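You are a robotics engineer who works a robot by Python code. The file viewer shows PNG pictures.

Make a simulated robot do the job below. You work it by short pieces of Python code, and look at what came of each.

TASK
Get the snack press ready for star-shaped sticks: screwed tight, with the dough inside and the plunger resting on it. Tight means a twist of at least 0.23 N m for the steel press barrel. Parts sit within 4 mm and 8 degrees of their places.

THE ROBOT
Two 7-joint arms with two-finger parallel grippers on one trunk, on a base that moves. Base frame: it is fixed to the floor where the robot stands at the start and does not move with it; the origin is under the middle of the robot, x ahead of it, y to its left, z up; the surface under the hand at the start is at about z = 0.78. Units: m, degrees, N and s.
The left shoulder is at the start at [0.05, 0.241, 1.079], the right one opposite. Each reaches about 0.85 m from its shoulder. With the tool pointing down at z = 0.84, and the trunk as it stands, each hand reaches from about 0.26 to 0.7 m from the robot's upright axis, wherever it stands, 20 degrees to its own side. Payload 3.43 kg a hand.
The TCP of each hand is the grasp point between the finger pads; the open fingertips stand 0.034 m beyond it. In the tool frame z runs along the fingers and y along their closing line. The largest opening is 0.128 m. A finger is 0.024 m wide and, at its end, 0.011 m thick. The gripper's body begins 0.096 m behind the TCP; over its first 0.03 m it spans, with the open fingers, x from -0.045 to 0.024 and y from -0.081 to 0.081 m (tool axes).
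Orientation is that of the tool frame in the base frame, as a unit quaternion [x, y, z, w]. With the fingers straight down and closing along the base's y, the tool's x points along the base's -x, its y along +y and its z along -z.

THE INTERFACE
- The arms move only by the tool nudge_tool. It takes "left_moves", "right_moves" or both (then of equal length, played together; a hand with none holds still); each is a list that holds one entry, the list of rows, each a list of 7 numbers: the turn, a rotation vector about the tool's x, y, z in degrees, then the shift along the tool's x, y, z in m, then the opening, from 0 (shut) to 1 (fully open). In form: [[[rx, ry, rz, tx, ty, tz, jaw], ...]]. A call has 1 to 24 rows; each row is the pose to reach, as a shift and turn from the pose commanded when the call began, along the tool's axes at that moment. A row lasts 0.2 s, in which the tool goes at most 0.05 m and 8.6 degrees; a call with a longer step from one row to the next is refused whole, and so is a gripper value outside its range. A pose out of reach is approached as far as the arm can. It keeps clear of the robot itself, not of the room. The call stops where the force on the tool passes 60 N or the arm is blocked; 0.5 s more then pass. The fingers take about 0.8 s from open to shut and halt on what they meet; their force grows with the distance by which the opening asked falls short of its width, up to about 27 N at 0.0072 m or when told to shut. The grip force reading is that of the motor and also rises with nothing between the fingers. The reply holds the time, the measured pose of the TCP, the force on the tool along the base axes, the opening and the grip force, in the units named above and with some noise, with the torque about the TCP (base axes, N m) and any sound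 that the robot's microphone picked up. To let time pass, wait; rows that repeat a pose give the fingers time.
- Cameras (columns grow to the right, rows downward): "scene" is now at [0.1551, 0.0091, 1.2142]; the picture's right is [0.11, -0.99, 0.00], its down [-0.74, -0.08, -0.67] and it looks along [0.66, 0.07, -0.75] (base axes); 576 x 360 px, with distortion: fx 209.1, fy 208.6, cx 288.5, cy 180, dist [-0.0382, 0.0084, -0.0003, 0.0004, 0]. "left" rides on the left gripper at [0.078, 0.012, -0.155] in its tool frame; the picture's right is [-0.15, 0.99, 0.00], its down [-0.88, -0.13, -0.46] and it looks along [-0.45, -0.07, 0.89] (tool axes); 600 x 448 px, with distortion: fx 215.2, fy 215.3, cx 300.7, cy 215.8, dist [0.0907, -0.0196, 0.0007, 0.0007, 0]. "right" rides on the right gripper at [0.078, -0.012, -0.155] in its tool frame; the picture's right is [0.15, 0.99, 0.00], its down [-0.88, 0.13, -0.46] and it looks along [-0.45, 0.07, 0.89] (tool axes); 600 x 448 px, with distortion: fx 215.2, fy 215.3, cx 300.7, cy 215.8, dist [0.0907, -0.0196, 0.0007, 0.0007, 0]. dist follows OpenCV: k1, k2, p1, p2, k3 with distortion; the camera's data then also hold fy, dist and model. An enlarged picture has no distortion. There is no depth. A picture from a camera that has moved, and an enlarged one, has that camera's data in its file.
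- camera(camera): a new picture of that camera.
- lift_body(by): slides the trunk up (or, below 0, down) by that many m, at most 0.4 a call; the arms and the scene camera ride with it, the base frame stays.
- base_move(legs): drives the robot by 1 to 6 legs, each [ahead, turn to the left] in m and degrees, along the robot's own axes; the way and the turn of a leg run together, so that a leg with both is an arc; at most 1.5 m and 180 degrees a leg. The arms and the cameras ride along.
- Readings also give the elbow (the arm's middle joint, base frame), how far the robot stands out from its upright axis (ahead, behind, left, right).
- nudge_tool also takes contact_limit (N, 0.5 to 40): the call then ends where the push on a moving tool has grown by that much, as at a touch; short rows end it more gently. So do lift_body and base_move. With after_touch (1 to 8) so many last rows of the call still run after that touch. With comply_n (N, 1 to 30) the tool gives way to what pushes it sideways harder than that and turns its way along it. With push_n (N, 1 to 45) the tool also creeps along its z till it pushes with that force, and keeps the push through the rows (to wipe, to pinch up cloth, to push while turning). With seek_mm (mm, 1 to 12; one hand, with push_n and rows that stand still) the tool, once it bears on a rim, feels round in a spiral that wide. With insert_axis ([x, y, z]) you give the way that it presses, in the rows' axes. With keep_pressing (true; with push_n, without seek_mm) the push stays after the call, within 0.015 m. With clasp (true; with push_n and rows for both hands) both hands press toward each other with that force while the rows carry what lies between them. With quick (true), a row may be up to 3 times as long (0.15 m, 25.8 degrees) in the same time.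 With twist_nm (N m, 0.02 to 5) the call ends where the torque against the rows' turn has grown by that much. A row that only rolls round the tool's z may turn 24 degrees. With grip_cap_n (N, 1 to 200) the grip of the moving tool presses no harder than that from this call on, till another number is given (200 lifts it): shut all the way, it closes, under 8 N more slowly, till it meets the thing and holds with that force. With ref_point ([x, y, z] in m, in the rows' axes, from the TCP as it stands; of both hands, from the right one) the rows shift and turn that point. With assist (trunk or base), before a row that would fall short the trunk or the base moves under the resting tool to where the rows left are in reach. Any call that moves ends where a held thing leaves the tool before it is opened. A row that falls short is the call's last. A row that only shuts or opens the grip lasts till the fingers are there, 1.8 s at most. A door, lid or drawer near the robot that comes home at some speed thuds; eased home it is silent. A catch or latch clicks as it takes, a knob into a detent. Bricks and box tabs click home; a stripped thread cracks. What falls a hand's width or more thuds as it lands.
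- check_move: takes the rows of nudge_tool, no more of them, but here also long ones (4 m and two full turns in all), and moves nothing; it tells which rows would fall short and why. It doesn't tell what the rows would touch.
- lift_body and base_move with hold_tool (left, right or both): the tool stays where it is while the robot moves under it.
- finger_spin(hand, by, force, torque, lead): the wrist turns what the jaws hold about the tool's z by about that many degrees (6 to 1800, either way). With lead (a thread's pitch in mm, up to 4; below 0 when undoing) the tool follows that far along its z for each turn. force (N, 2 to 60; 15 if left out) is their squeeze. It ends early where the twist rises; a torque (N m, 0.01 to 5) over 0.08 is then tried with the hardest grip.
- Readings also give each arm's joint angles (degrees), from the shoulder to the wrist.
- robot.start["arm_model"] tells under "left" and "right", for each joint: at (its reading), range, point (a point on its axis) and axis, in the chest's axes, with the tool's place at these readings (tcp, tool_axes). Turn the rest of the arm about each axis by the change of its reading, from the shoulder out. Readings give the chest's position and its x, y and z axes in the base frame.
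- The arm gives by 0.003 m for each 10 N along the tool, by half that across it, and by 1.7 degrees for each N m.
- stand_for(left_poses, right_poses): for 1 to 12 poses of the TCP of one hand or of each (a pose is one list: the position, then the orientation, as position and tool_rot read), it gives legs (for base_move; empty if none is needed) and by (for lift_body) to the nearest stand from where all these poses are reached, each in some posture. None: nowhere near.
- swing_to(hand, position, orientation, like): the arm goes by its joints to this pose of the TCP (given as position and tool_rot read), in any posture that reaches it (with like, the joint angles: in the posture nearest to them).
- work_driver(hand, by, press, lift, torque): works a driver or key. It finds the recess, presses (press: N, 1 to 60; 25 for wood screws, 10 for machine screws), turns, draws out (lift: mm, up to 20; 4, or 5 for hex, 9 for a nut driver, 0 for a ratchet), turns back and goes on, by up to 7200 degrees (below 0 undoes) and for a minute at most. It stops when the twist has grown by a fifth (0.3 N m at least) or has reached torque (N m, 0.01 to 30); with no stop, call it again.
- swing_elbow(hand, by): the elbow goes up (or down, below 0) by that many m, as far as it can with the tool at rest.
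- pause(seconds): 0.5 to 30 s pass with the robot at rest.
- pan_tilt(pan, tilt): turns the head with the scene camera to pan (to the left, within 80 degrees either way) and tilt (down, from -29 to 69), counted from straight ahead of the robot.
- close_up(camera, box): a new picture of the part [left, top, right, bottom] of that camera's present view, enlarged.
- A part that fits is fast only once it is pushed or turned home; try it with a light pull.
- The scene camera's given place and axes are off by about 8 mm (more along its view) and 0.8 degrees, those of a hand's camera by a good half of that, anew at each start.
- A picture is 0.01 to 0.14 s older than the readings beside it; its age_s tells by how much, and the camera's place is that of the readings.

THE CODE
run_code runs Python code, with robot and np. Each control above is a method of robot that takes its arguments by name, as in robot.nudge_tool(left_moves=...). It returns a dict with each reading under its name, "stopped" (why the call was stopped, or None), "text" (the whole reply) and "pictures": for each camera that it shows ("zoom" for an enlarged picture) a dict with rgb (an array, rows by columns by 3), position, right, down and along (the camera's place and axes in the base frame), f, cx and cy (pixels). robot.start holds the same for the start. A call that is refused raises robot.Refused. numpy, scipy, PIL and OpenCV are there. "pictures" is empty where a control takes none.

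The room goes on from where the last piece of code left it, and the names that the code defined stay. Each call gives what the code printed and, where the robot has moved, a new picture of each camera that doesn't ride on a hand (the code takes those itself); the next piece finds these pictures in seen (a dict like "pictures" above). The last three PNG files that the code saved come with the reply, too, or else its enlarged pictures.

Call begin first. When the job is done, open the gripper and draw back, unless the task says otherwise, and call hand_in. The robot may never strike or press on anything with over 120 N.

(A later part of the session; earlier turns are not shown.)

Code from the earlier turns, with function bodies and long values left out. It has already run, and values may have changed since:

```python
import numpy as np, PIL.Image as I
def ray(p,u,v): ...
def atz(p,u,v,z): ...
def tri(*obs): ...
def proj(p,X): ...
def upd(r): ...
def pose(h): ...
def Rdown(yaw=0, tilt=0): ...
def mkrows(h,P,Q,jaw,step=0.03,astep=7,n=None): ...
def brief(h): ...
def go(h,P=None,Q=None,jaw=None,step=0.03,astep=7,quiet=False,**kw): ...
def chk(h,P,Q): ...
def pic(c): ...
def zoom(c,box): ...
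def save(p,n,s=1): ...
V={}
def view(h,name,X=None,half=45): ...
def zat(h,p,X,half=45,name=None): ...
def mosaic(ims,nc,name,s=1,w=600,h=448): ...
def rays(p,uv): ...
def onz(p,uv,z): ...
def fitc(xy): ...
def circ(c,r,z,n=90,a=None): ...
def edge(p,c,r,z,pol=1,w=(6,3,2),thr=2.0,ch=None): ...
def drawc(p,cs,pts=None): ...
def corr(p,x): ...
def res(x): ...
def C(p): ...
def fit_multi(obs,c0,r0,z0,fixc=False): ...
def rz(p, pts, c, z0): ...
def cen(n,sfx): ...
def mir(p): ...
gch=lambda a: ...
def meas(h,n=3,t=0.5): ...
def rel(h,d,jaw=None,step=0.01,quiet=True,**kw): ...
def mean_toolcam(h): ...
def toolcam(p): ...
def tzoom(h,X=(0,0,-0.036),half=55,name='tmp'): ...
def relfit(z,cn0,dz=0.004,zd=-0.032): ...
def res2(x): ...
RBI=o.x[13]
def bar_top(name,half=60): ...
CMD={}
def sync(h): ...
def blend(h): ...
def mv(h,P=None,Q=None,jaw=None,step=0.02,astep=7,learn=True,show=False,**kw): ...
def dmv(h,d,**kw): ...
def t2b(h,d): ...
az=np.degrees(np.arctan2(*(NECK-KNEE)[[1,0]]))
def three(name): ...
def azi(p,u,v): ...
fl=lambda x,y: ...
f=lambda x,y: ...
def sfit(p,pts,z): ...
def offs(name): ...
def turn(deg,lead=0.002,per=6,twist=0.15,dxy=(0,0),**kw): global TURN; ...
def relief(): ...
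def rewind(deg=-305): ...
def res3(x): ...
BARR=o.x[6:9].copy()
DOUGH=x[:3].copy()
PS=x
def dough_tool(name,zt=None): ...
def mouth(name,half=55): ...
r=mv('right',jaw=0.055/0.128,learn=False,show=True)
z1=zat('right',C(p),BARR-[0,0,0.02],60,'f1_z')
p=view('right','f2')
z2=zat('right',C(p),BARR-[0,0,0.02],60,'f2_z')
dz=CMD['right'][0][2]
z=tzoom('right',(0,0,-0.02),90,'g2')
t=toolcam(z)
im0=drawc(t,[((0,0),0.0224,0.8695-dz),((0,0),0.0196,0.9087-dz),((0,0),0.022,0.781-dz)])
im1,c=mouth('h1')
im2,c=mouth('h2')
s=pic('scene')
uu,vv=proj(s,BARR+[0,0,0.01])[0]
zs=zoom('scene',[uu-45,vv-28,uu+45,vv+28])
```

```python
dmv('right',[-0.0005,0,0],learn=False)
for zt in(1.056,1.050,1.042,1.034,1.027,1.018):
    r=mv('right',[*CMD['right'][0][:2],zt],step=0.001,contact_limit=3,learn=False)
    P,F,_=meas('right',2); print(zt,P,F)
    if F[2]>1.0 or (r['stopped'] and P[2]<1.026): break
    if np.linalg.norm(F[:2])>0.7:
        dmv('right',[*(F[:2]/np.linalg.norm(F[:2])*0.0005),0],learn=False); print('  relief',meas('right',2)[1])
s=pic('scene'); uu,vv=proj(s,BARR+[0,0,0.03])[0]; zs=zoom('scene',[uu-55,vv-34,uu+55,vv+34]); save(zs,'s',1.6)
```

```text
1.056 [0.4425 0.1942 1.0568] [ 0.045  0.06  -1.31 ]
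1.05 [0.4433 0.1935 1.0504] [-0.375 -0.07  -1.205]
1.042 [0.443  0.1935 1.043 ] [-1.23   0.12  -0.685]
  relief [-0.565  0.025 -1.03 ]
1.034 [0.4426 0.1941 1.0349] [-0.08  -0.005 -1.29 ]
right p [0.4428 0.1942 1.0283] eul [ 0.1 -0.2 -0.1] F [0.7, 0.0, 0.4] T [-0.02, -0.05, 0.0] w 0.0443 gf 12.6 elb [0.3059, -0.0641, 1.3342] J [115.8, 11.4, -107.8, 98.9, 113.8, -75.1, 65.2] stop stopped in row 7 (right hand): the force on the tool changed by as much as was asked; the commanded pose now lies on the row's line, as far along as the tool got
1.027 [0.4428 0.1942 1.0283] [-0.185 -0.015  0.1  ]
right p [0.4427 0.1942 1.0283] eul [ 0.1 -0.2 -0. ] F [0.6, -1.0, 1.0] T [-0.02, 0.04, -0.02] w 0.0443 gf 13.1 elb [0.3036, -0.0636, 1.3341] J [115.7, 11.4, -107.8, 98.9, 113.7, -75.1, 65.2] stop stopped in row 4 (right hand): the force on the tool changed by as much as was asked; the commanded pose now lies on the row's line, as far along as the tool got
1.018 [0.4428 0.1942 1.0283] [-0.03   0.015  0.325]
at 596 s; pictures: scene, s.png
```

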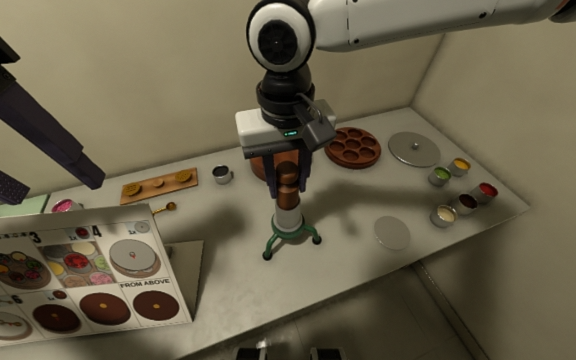

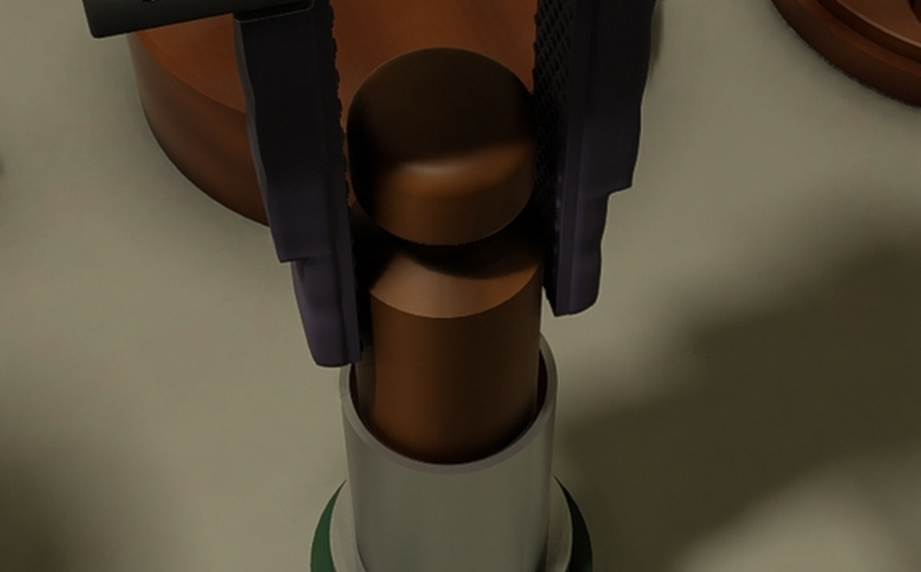

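```python
mosaic([V['f1_z'],V['f2_z'],V['h1_b'],V['e1_b']],2,'m',1.5)
im=np.array(I.open('m.png')).astype(float)/255; save((im**0.6*255).astype(np.uint8),'m')
for n in('f1_z','f2_z','h1_b'):
    p=C(V[n]); ptsm,cm,rm=edge(p,BARR[:2],RBI,BARR[2],1,(6,3,2)); print(n,'mouth',cm,rm)
```

```text
f1_z mouth [0.4436 0.1937] 0.024576543950657982
f2_z mouth [0.4422 0.1944] 0.024527963318432777
h1_b mouth [0.4427 0.1939] 0.02457310676812347
at 596 s; pictures: m.png
```

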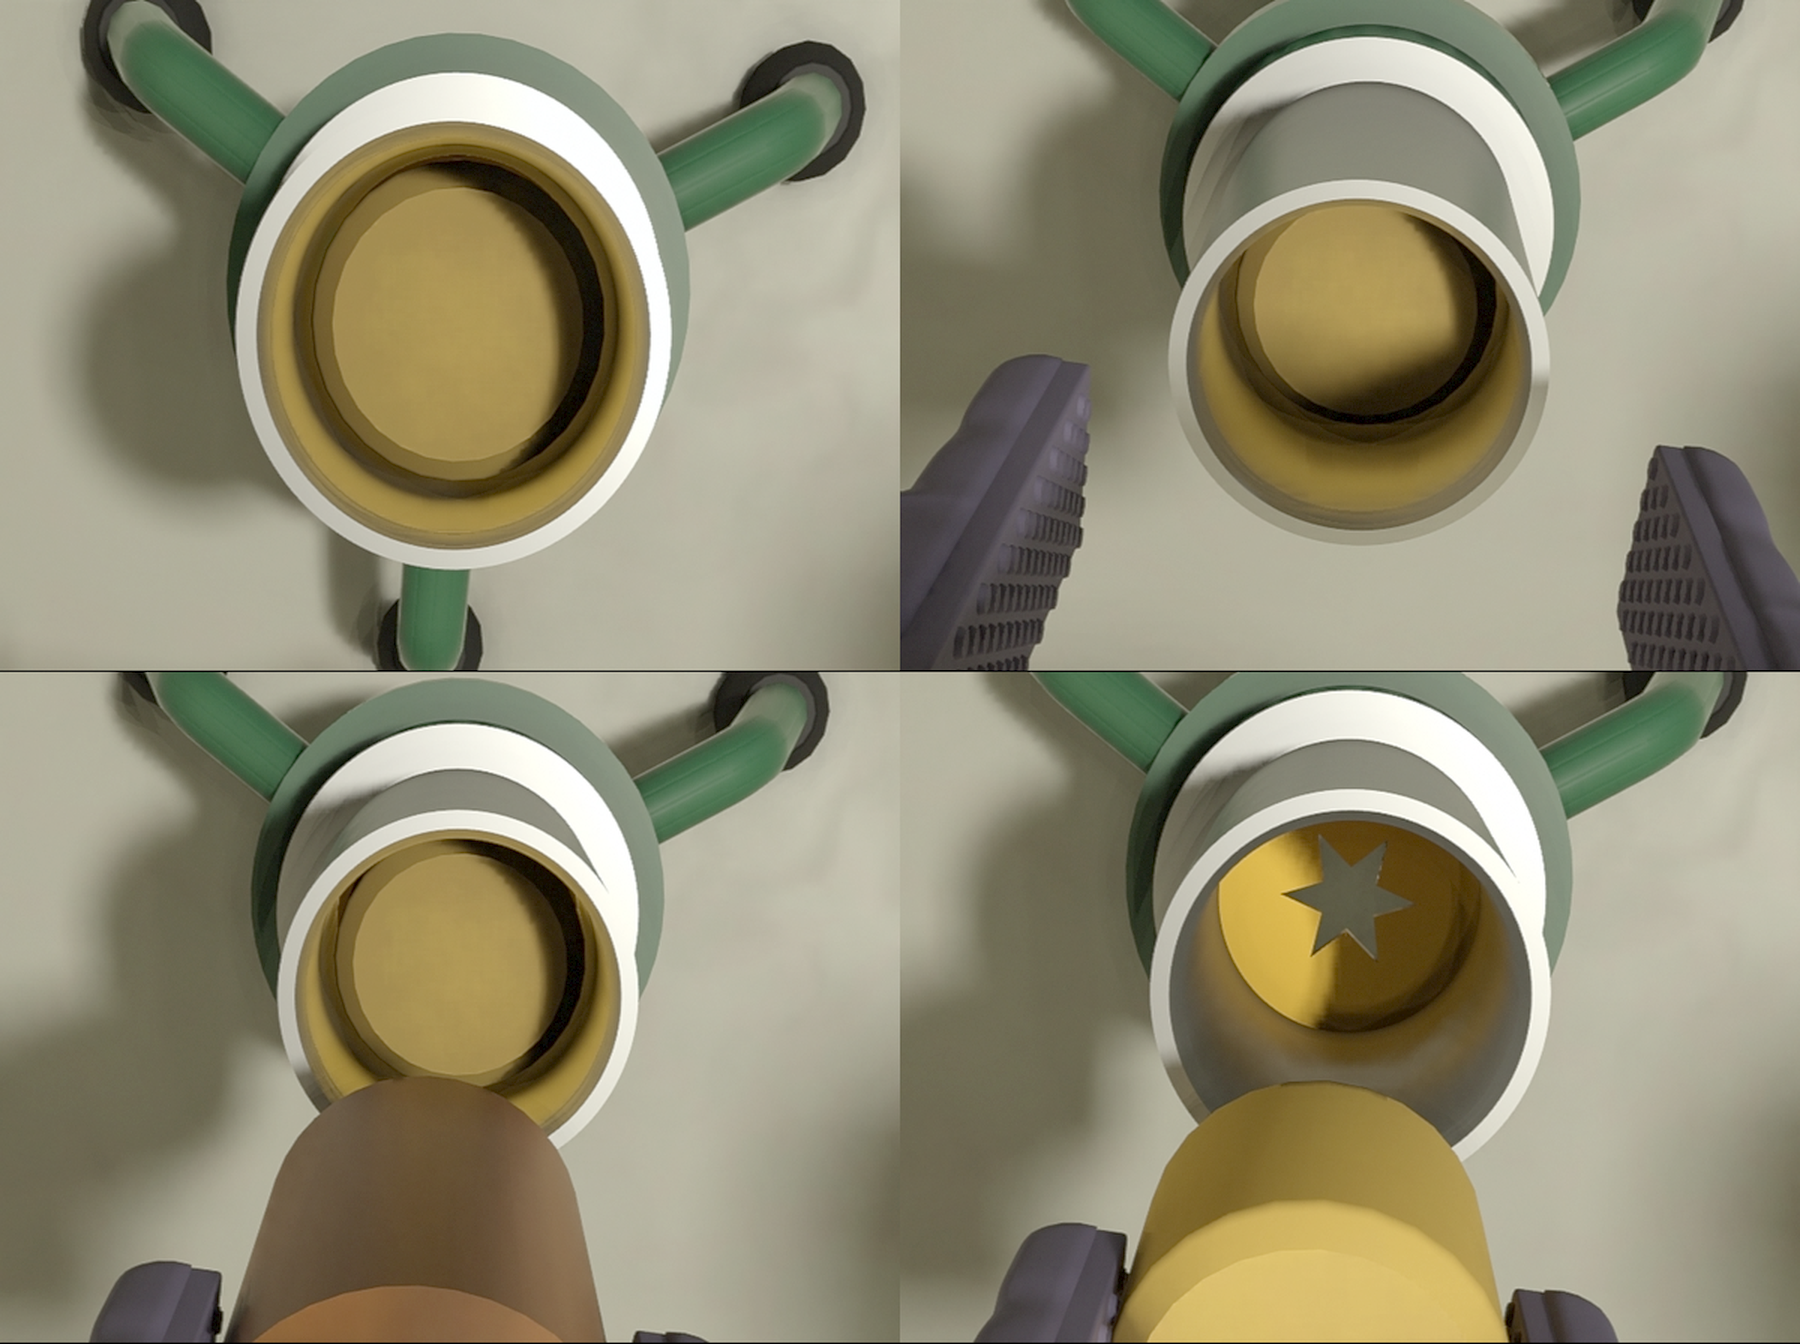

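```python
def shifted(n):
    p=C(V[n]); _,cm,rm=edge(p,BARR[:2],RBI,BARR[2],1,(6,3,2)); q=dict(p); q['position']=p['position']+np.r_[BARR[:2]-cm,0]; return q
sT={'f1_z':[(332,322),(458,187),(583,322),(458,461)],'f2_z':[(1254-900,303),(1363-900,204),(1474-900,303),(1363-900,412)],'h1_b':[(353,962-672),(460,853-672),(567,962-672),(460,1073-672)]}
ob=[]
for n in sT:
    p=shifted(n); c,r=fitc(onz(p,np.array(sT[n])/1.5,0.928)[:,:2]); print(n,c,r); ob.append((p,np.array(sT[n])/1.5))
print('dough top',fit_multi(ob,BARR[:2],0.018,0.928))
# disc: star tips in two views
pa=shifted('e1_b'); pb=shifted('r7_b')
tips=np.array([(1319,834),(1386,840),(1414,903),(1378,961),(1311,957),(1281,894)],float); tips=(tips-[900,672])/1.5
for z in(0.870,0.875,0.88): print(z,fitc(onz(pa,tips,z)[:,:2]))
# plate under the dough
pl_={'d1':np.array([(124,255),(768,255),(450,577),(200,465),(690,470),(160,110),(725,95)])/1.5,'d2':np.array([(510,175),(107,165),(330,348),(460,290),(140,45),(470,40)]),'d3':np.array([(691-600,175),(1124-600,195),(918-600,419),(760-600,345),(1060-600,350),(740-600,25),(1065-600,30)])}
print('plate rim',fit_multi([(C(V[n+'_z']),pl_[n]) for n in pl_],DOUGH[:2],0.05,0.783))
# held dough: bottom edge and top in the tool frame
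t=toolcam(V['d5_z']); ct=np.array([0,0.0008])
for z in(-0.066,-0.069,-0.072,-0.075): print(z,np.linalg.norm(onz(t,np.array([(500,60),(410,85),(590,90),(635,135),(360,128)])/1.6,z)[:,:2]-ct,axis=1))
t=toolcam(V['g2_z'])
```

```text
f1_z [0.4428 0.1936] 0.017939090799738114
f2_z [0.4434 0.1935] 0.01760530185925463
h1_b [0.443  0.1938] 0.01782903231611754
dough top (array([0.4426, 0.1936, 0.9306, 0.0176]), np.float64(0.00011639653393323741))
0.87 (array([0.4436, 0.1931]), np.float64(0.012247742869721122))
0.875 (array([0.4428, 0.193 ]), np.float64(0.012065052001651437))
0.88 (array([0.4421, 0.1929]), np.float64(0.011882373542195408))
plate rim (array([ 0.3725, -0.0887,  0.7828,  0.0494]), np.float64(0.0003158618240702987))
-0.066 [0.0234 0.0227 0.0232 0.0229 0.0225]
-0.069 [0.0226 0.0221 0.0226 0.0226 0.0221]
-0.072 [0.0219 0.0215 0.022  0.0223 0.0218]
-0.075 [0.0211 0.0209 0.0214 0.022  0.0216]
at 596 s; pictures: none, as the robot has not moved
```

```python
z0=tzoom('right',(0,0,-0.02),90,'i0')
r=mv('right',jaw=0.075/0.128,learn=False,show=True); upd(robot.pause(seconds=1))
z1=tzoom('right',(0,0,-0.02),90,'i1')
dmv('right',[0,0,0.11],step=0.012,show=True)
mv('right',[0.40,0.02,1.13],Rdown(30),jaw=1.0,grip_cap_n=200)
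mv('right',[0.35,0.02,1.0],Rdown(az,45),show=True)
p=view('right','fin'); zf=zat('right',C(p),np.r_[BARR[:2],0.91],110,'fin_z')
s=pic('scene'); uu,vv=proj(s,BARR+[0,0,-0.01])[0]; zs=zoom('scene',[uu-96,vv-60,uu+96,vv+60]); save(zs,'s',1.8)
mosaic([z0,z1,zf['rgb'][::-1,::-1]],3,'m')
```

```text
right p [0.4427 0.1942 1.0283] eul [ 0.1 -0.2 -0. ] F [-0.4, -0.6, 0.5] T [0.01, 0.02, -0.01] w 0.0748 gf 0.1 elb [0.3036, -0.0636, 1.3341] J [115.7, 11.4, -107.8, 98.9, 113.7, -75.1, 65.2] stop None
right p [0.4432 0.1951 1.1379] eul [ 0.2 -0.2 -0. ] F [0.7, 0.0, 0.6] T [0.02, 0.0, 0.0] w 0.0748 gf 0.1 elb [0.2822, -0.0596, 1.3763] J [123.7, 11.9, -99.4, 91.3, 122.8, -87.9, 60.8] stop None
right p [0.35   0.0194 1.001 ] eul [ 62.2 -45.3  -0.1] F [-0.8, -0.2, 0.3] T [0.0, -0.01, 0.0] w 0.1277 gf 0.0 elb [0.0039, -0.2555, 1.2039] J [93.3, 86.4, -101.9, 130.5, 116.0, -47.7, -46.9] stop None
at 606 s; pictures: scene, s.png, m.png
```

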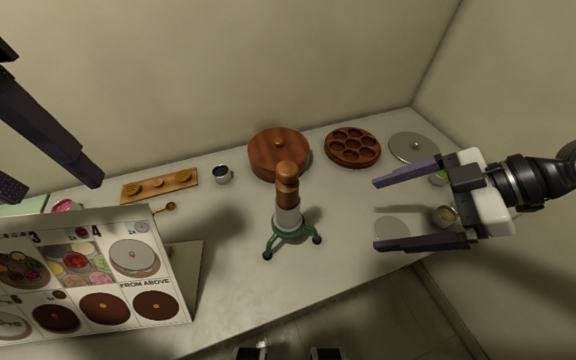

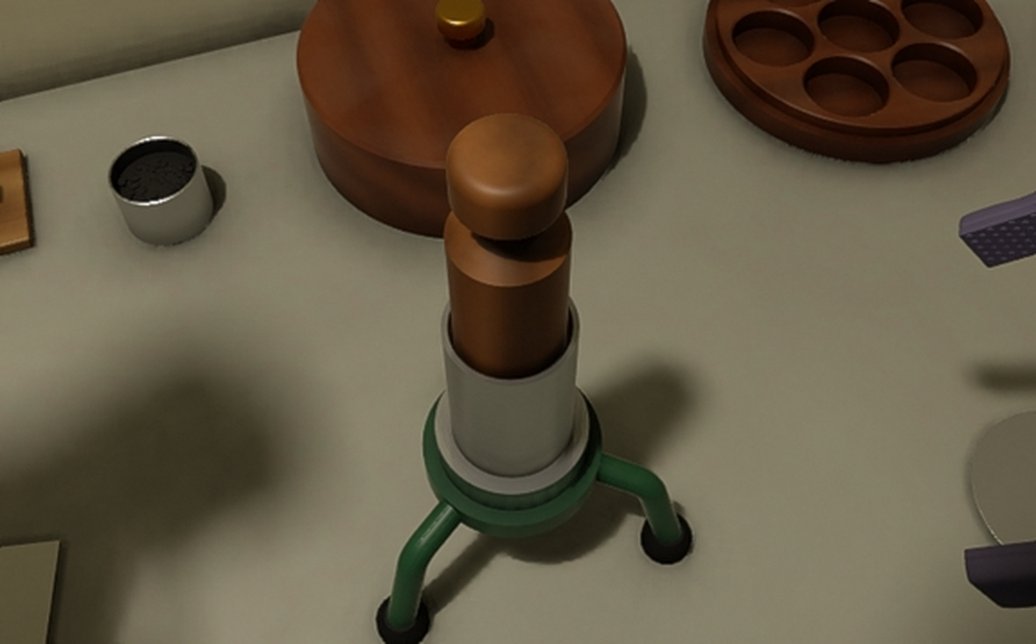

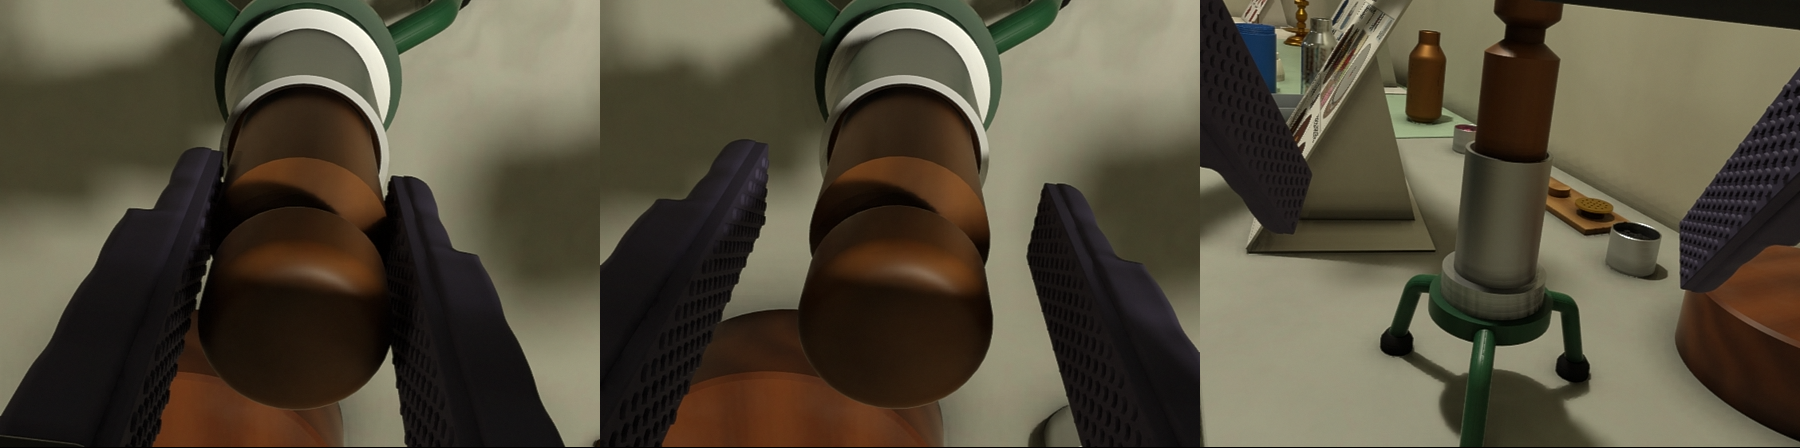

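```python
mv('right',[0.35,-0.05,1.15],Rdown(10),jaw=1.0,show=True)
mv('left',[0.42,0.49,1.21],Rdown(0),jaw=1.0,show=True)
robot.pan_tilt(pan=8,tilt=50)
r=upd(robot.pause(seconds=3))
save(pic('scene'),'s',2)
save(zoom('scene',[90,110,410,310]),'z',2)
```

```text
right p [ 0.3509 -0.0494  1.1511] eul [ 9.6  0.  -0.2] F [-0.5, 0.8, -0.2] T [0.01, 0.01, 0.0] w 0.1277 gf 0.0 elb [0.1245, -0.2349, 1.3015] J [122.3, 57.9, -93.4, 113.5, 115.6, -105.0, 33.5] stop None
left p [0.419  0.49   1.2103] eul [0.1 0.2 0. ] F [-0.2, 0.7, 0.1] T [-0.02, -0.02, -0.02] w 0.1281 gf 0.1 elb [0.3507, 0.7484, 1.3069] J [131.1, 64.1, -86.2, 118.0, -52.0, 115.4, -101.3] stop None
at 613 s; pictures: scene, s.png, z.png
```

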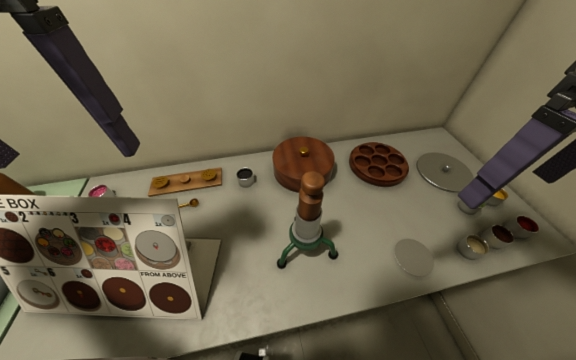

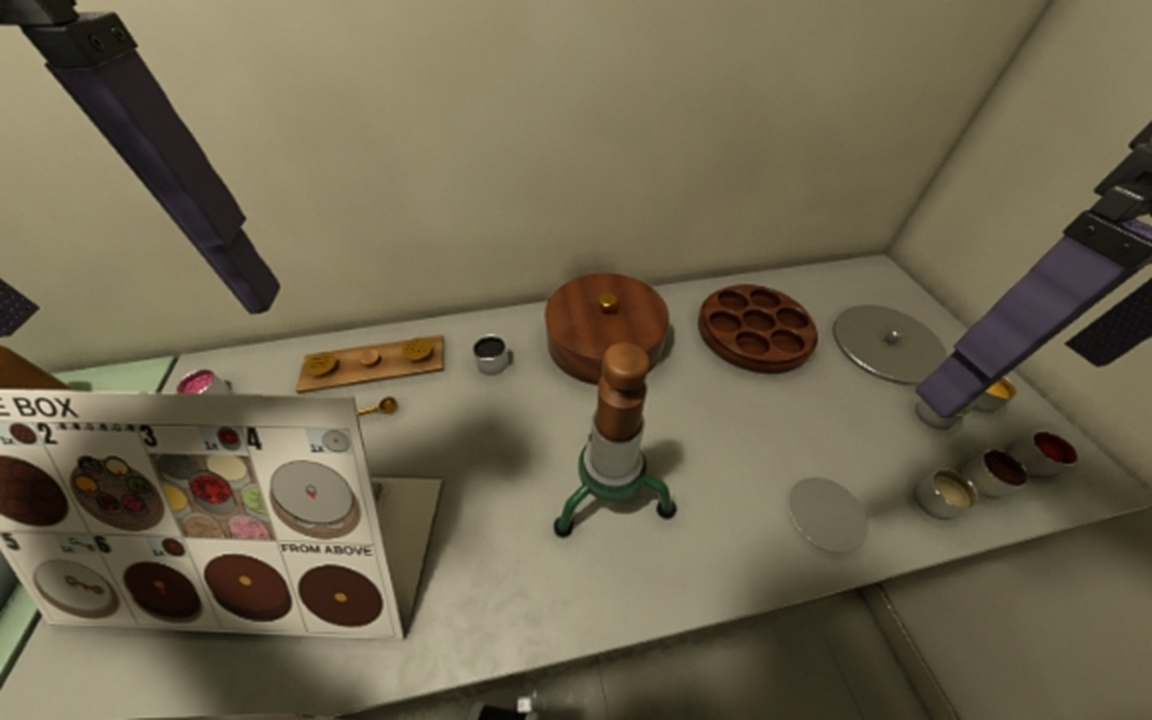

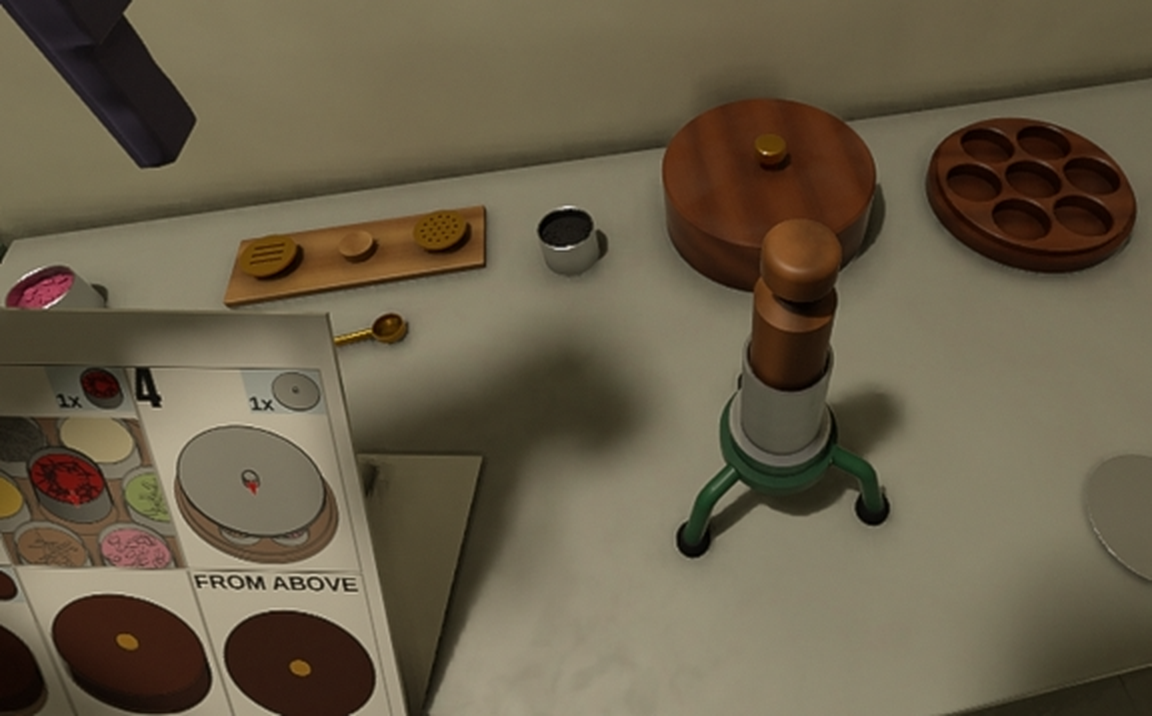

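Request:
hand_in()

```text
Handed in.
```

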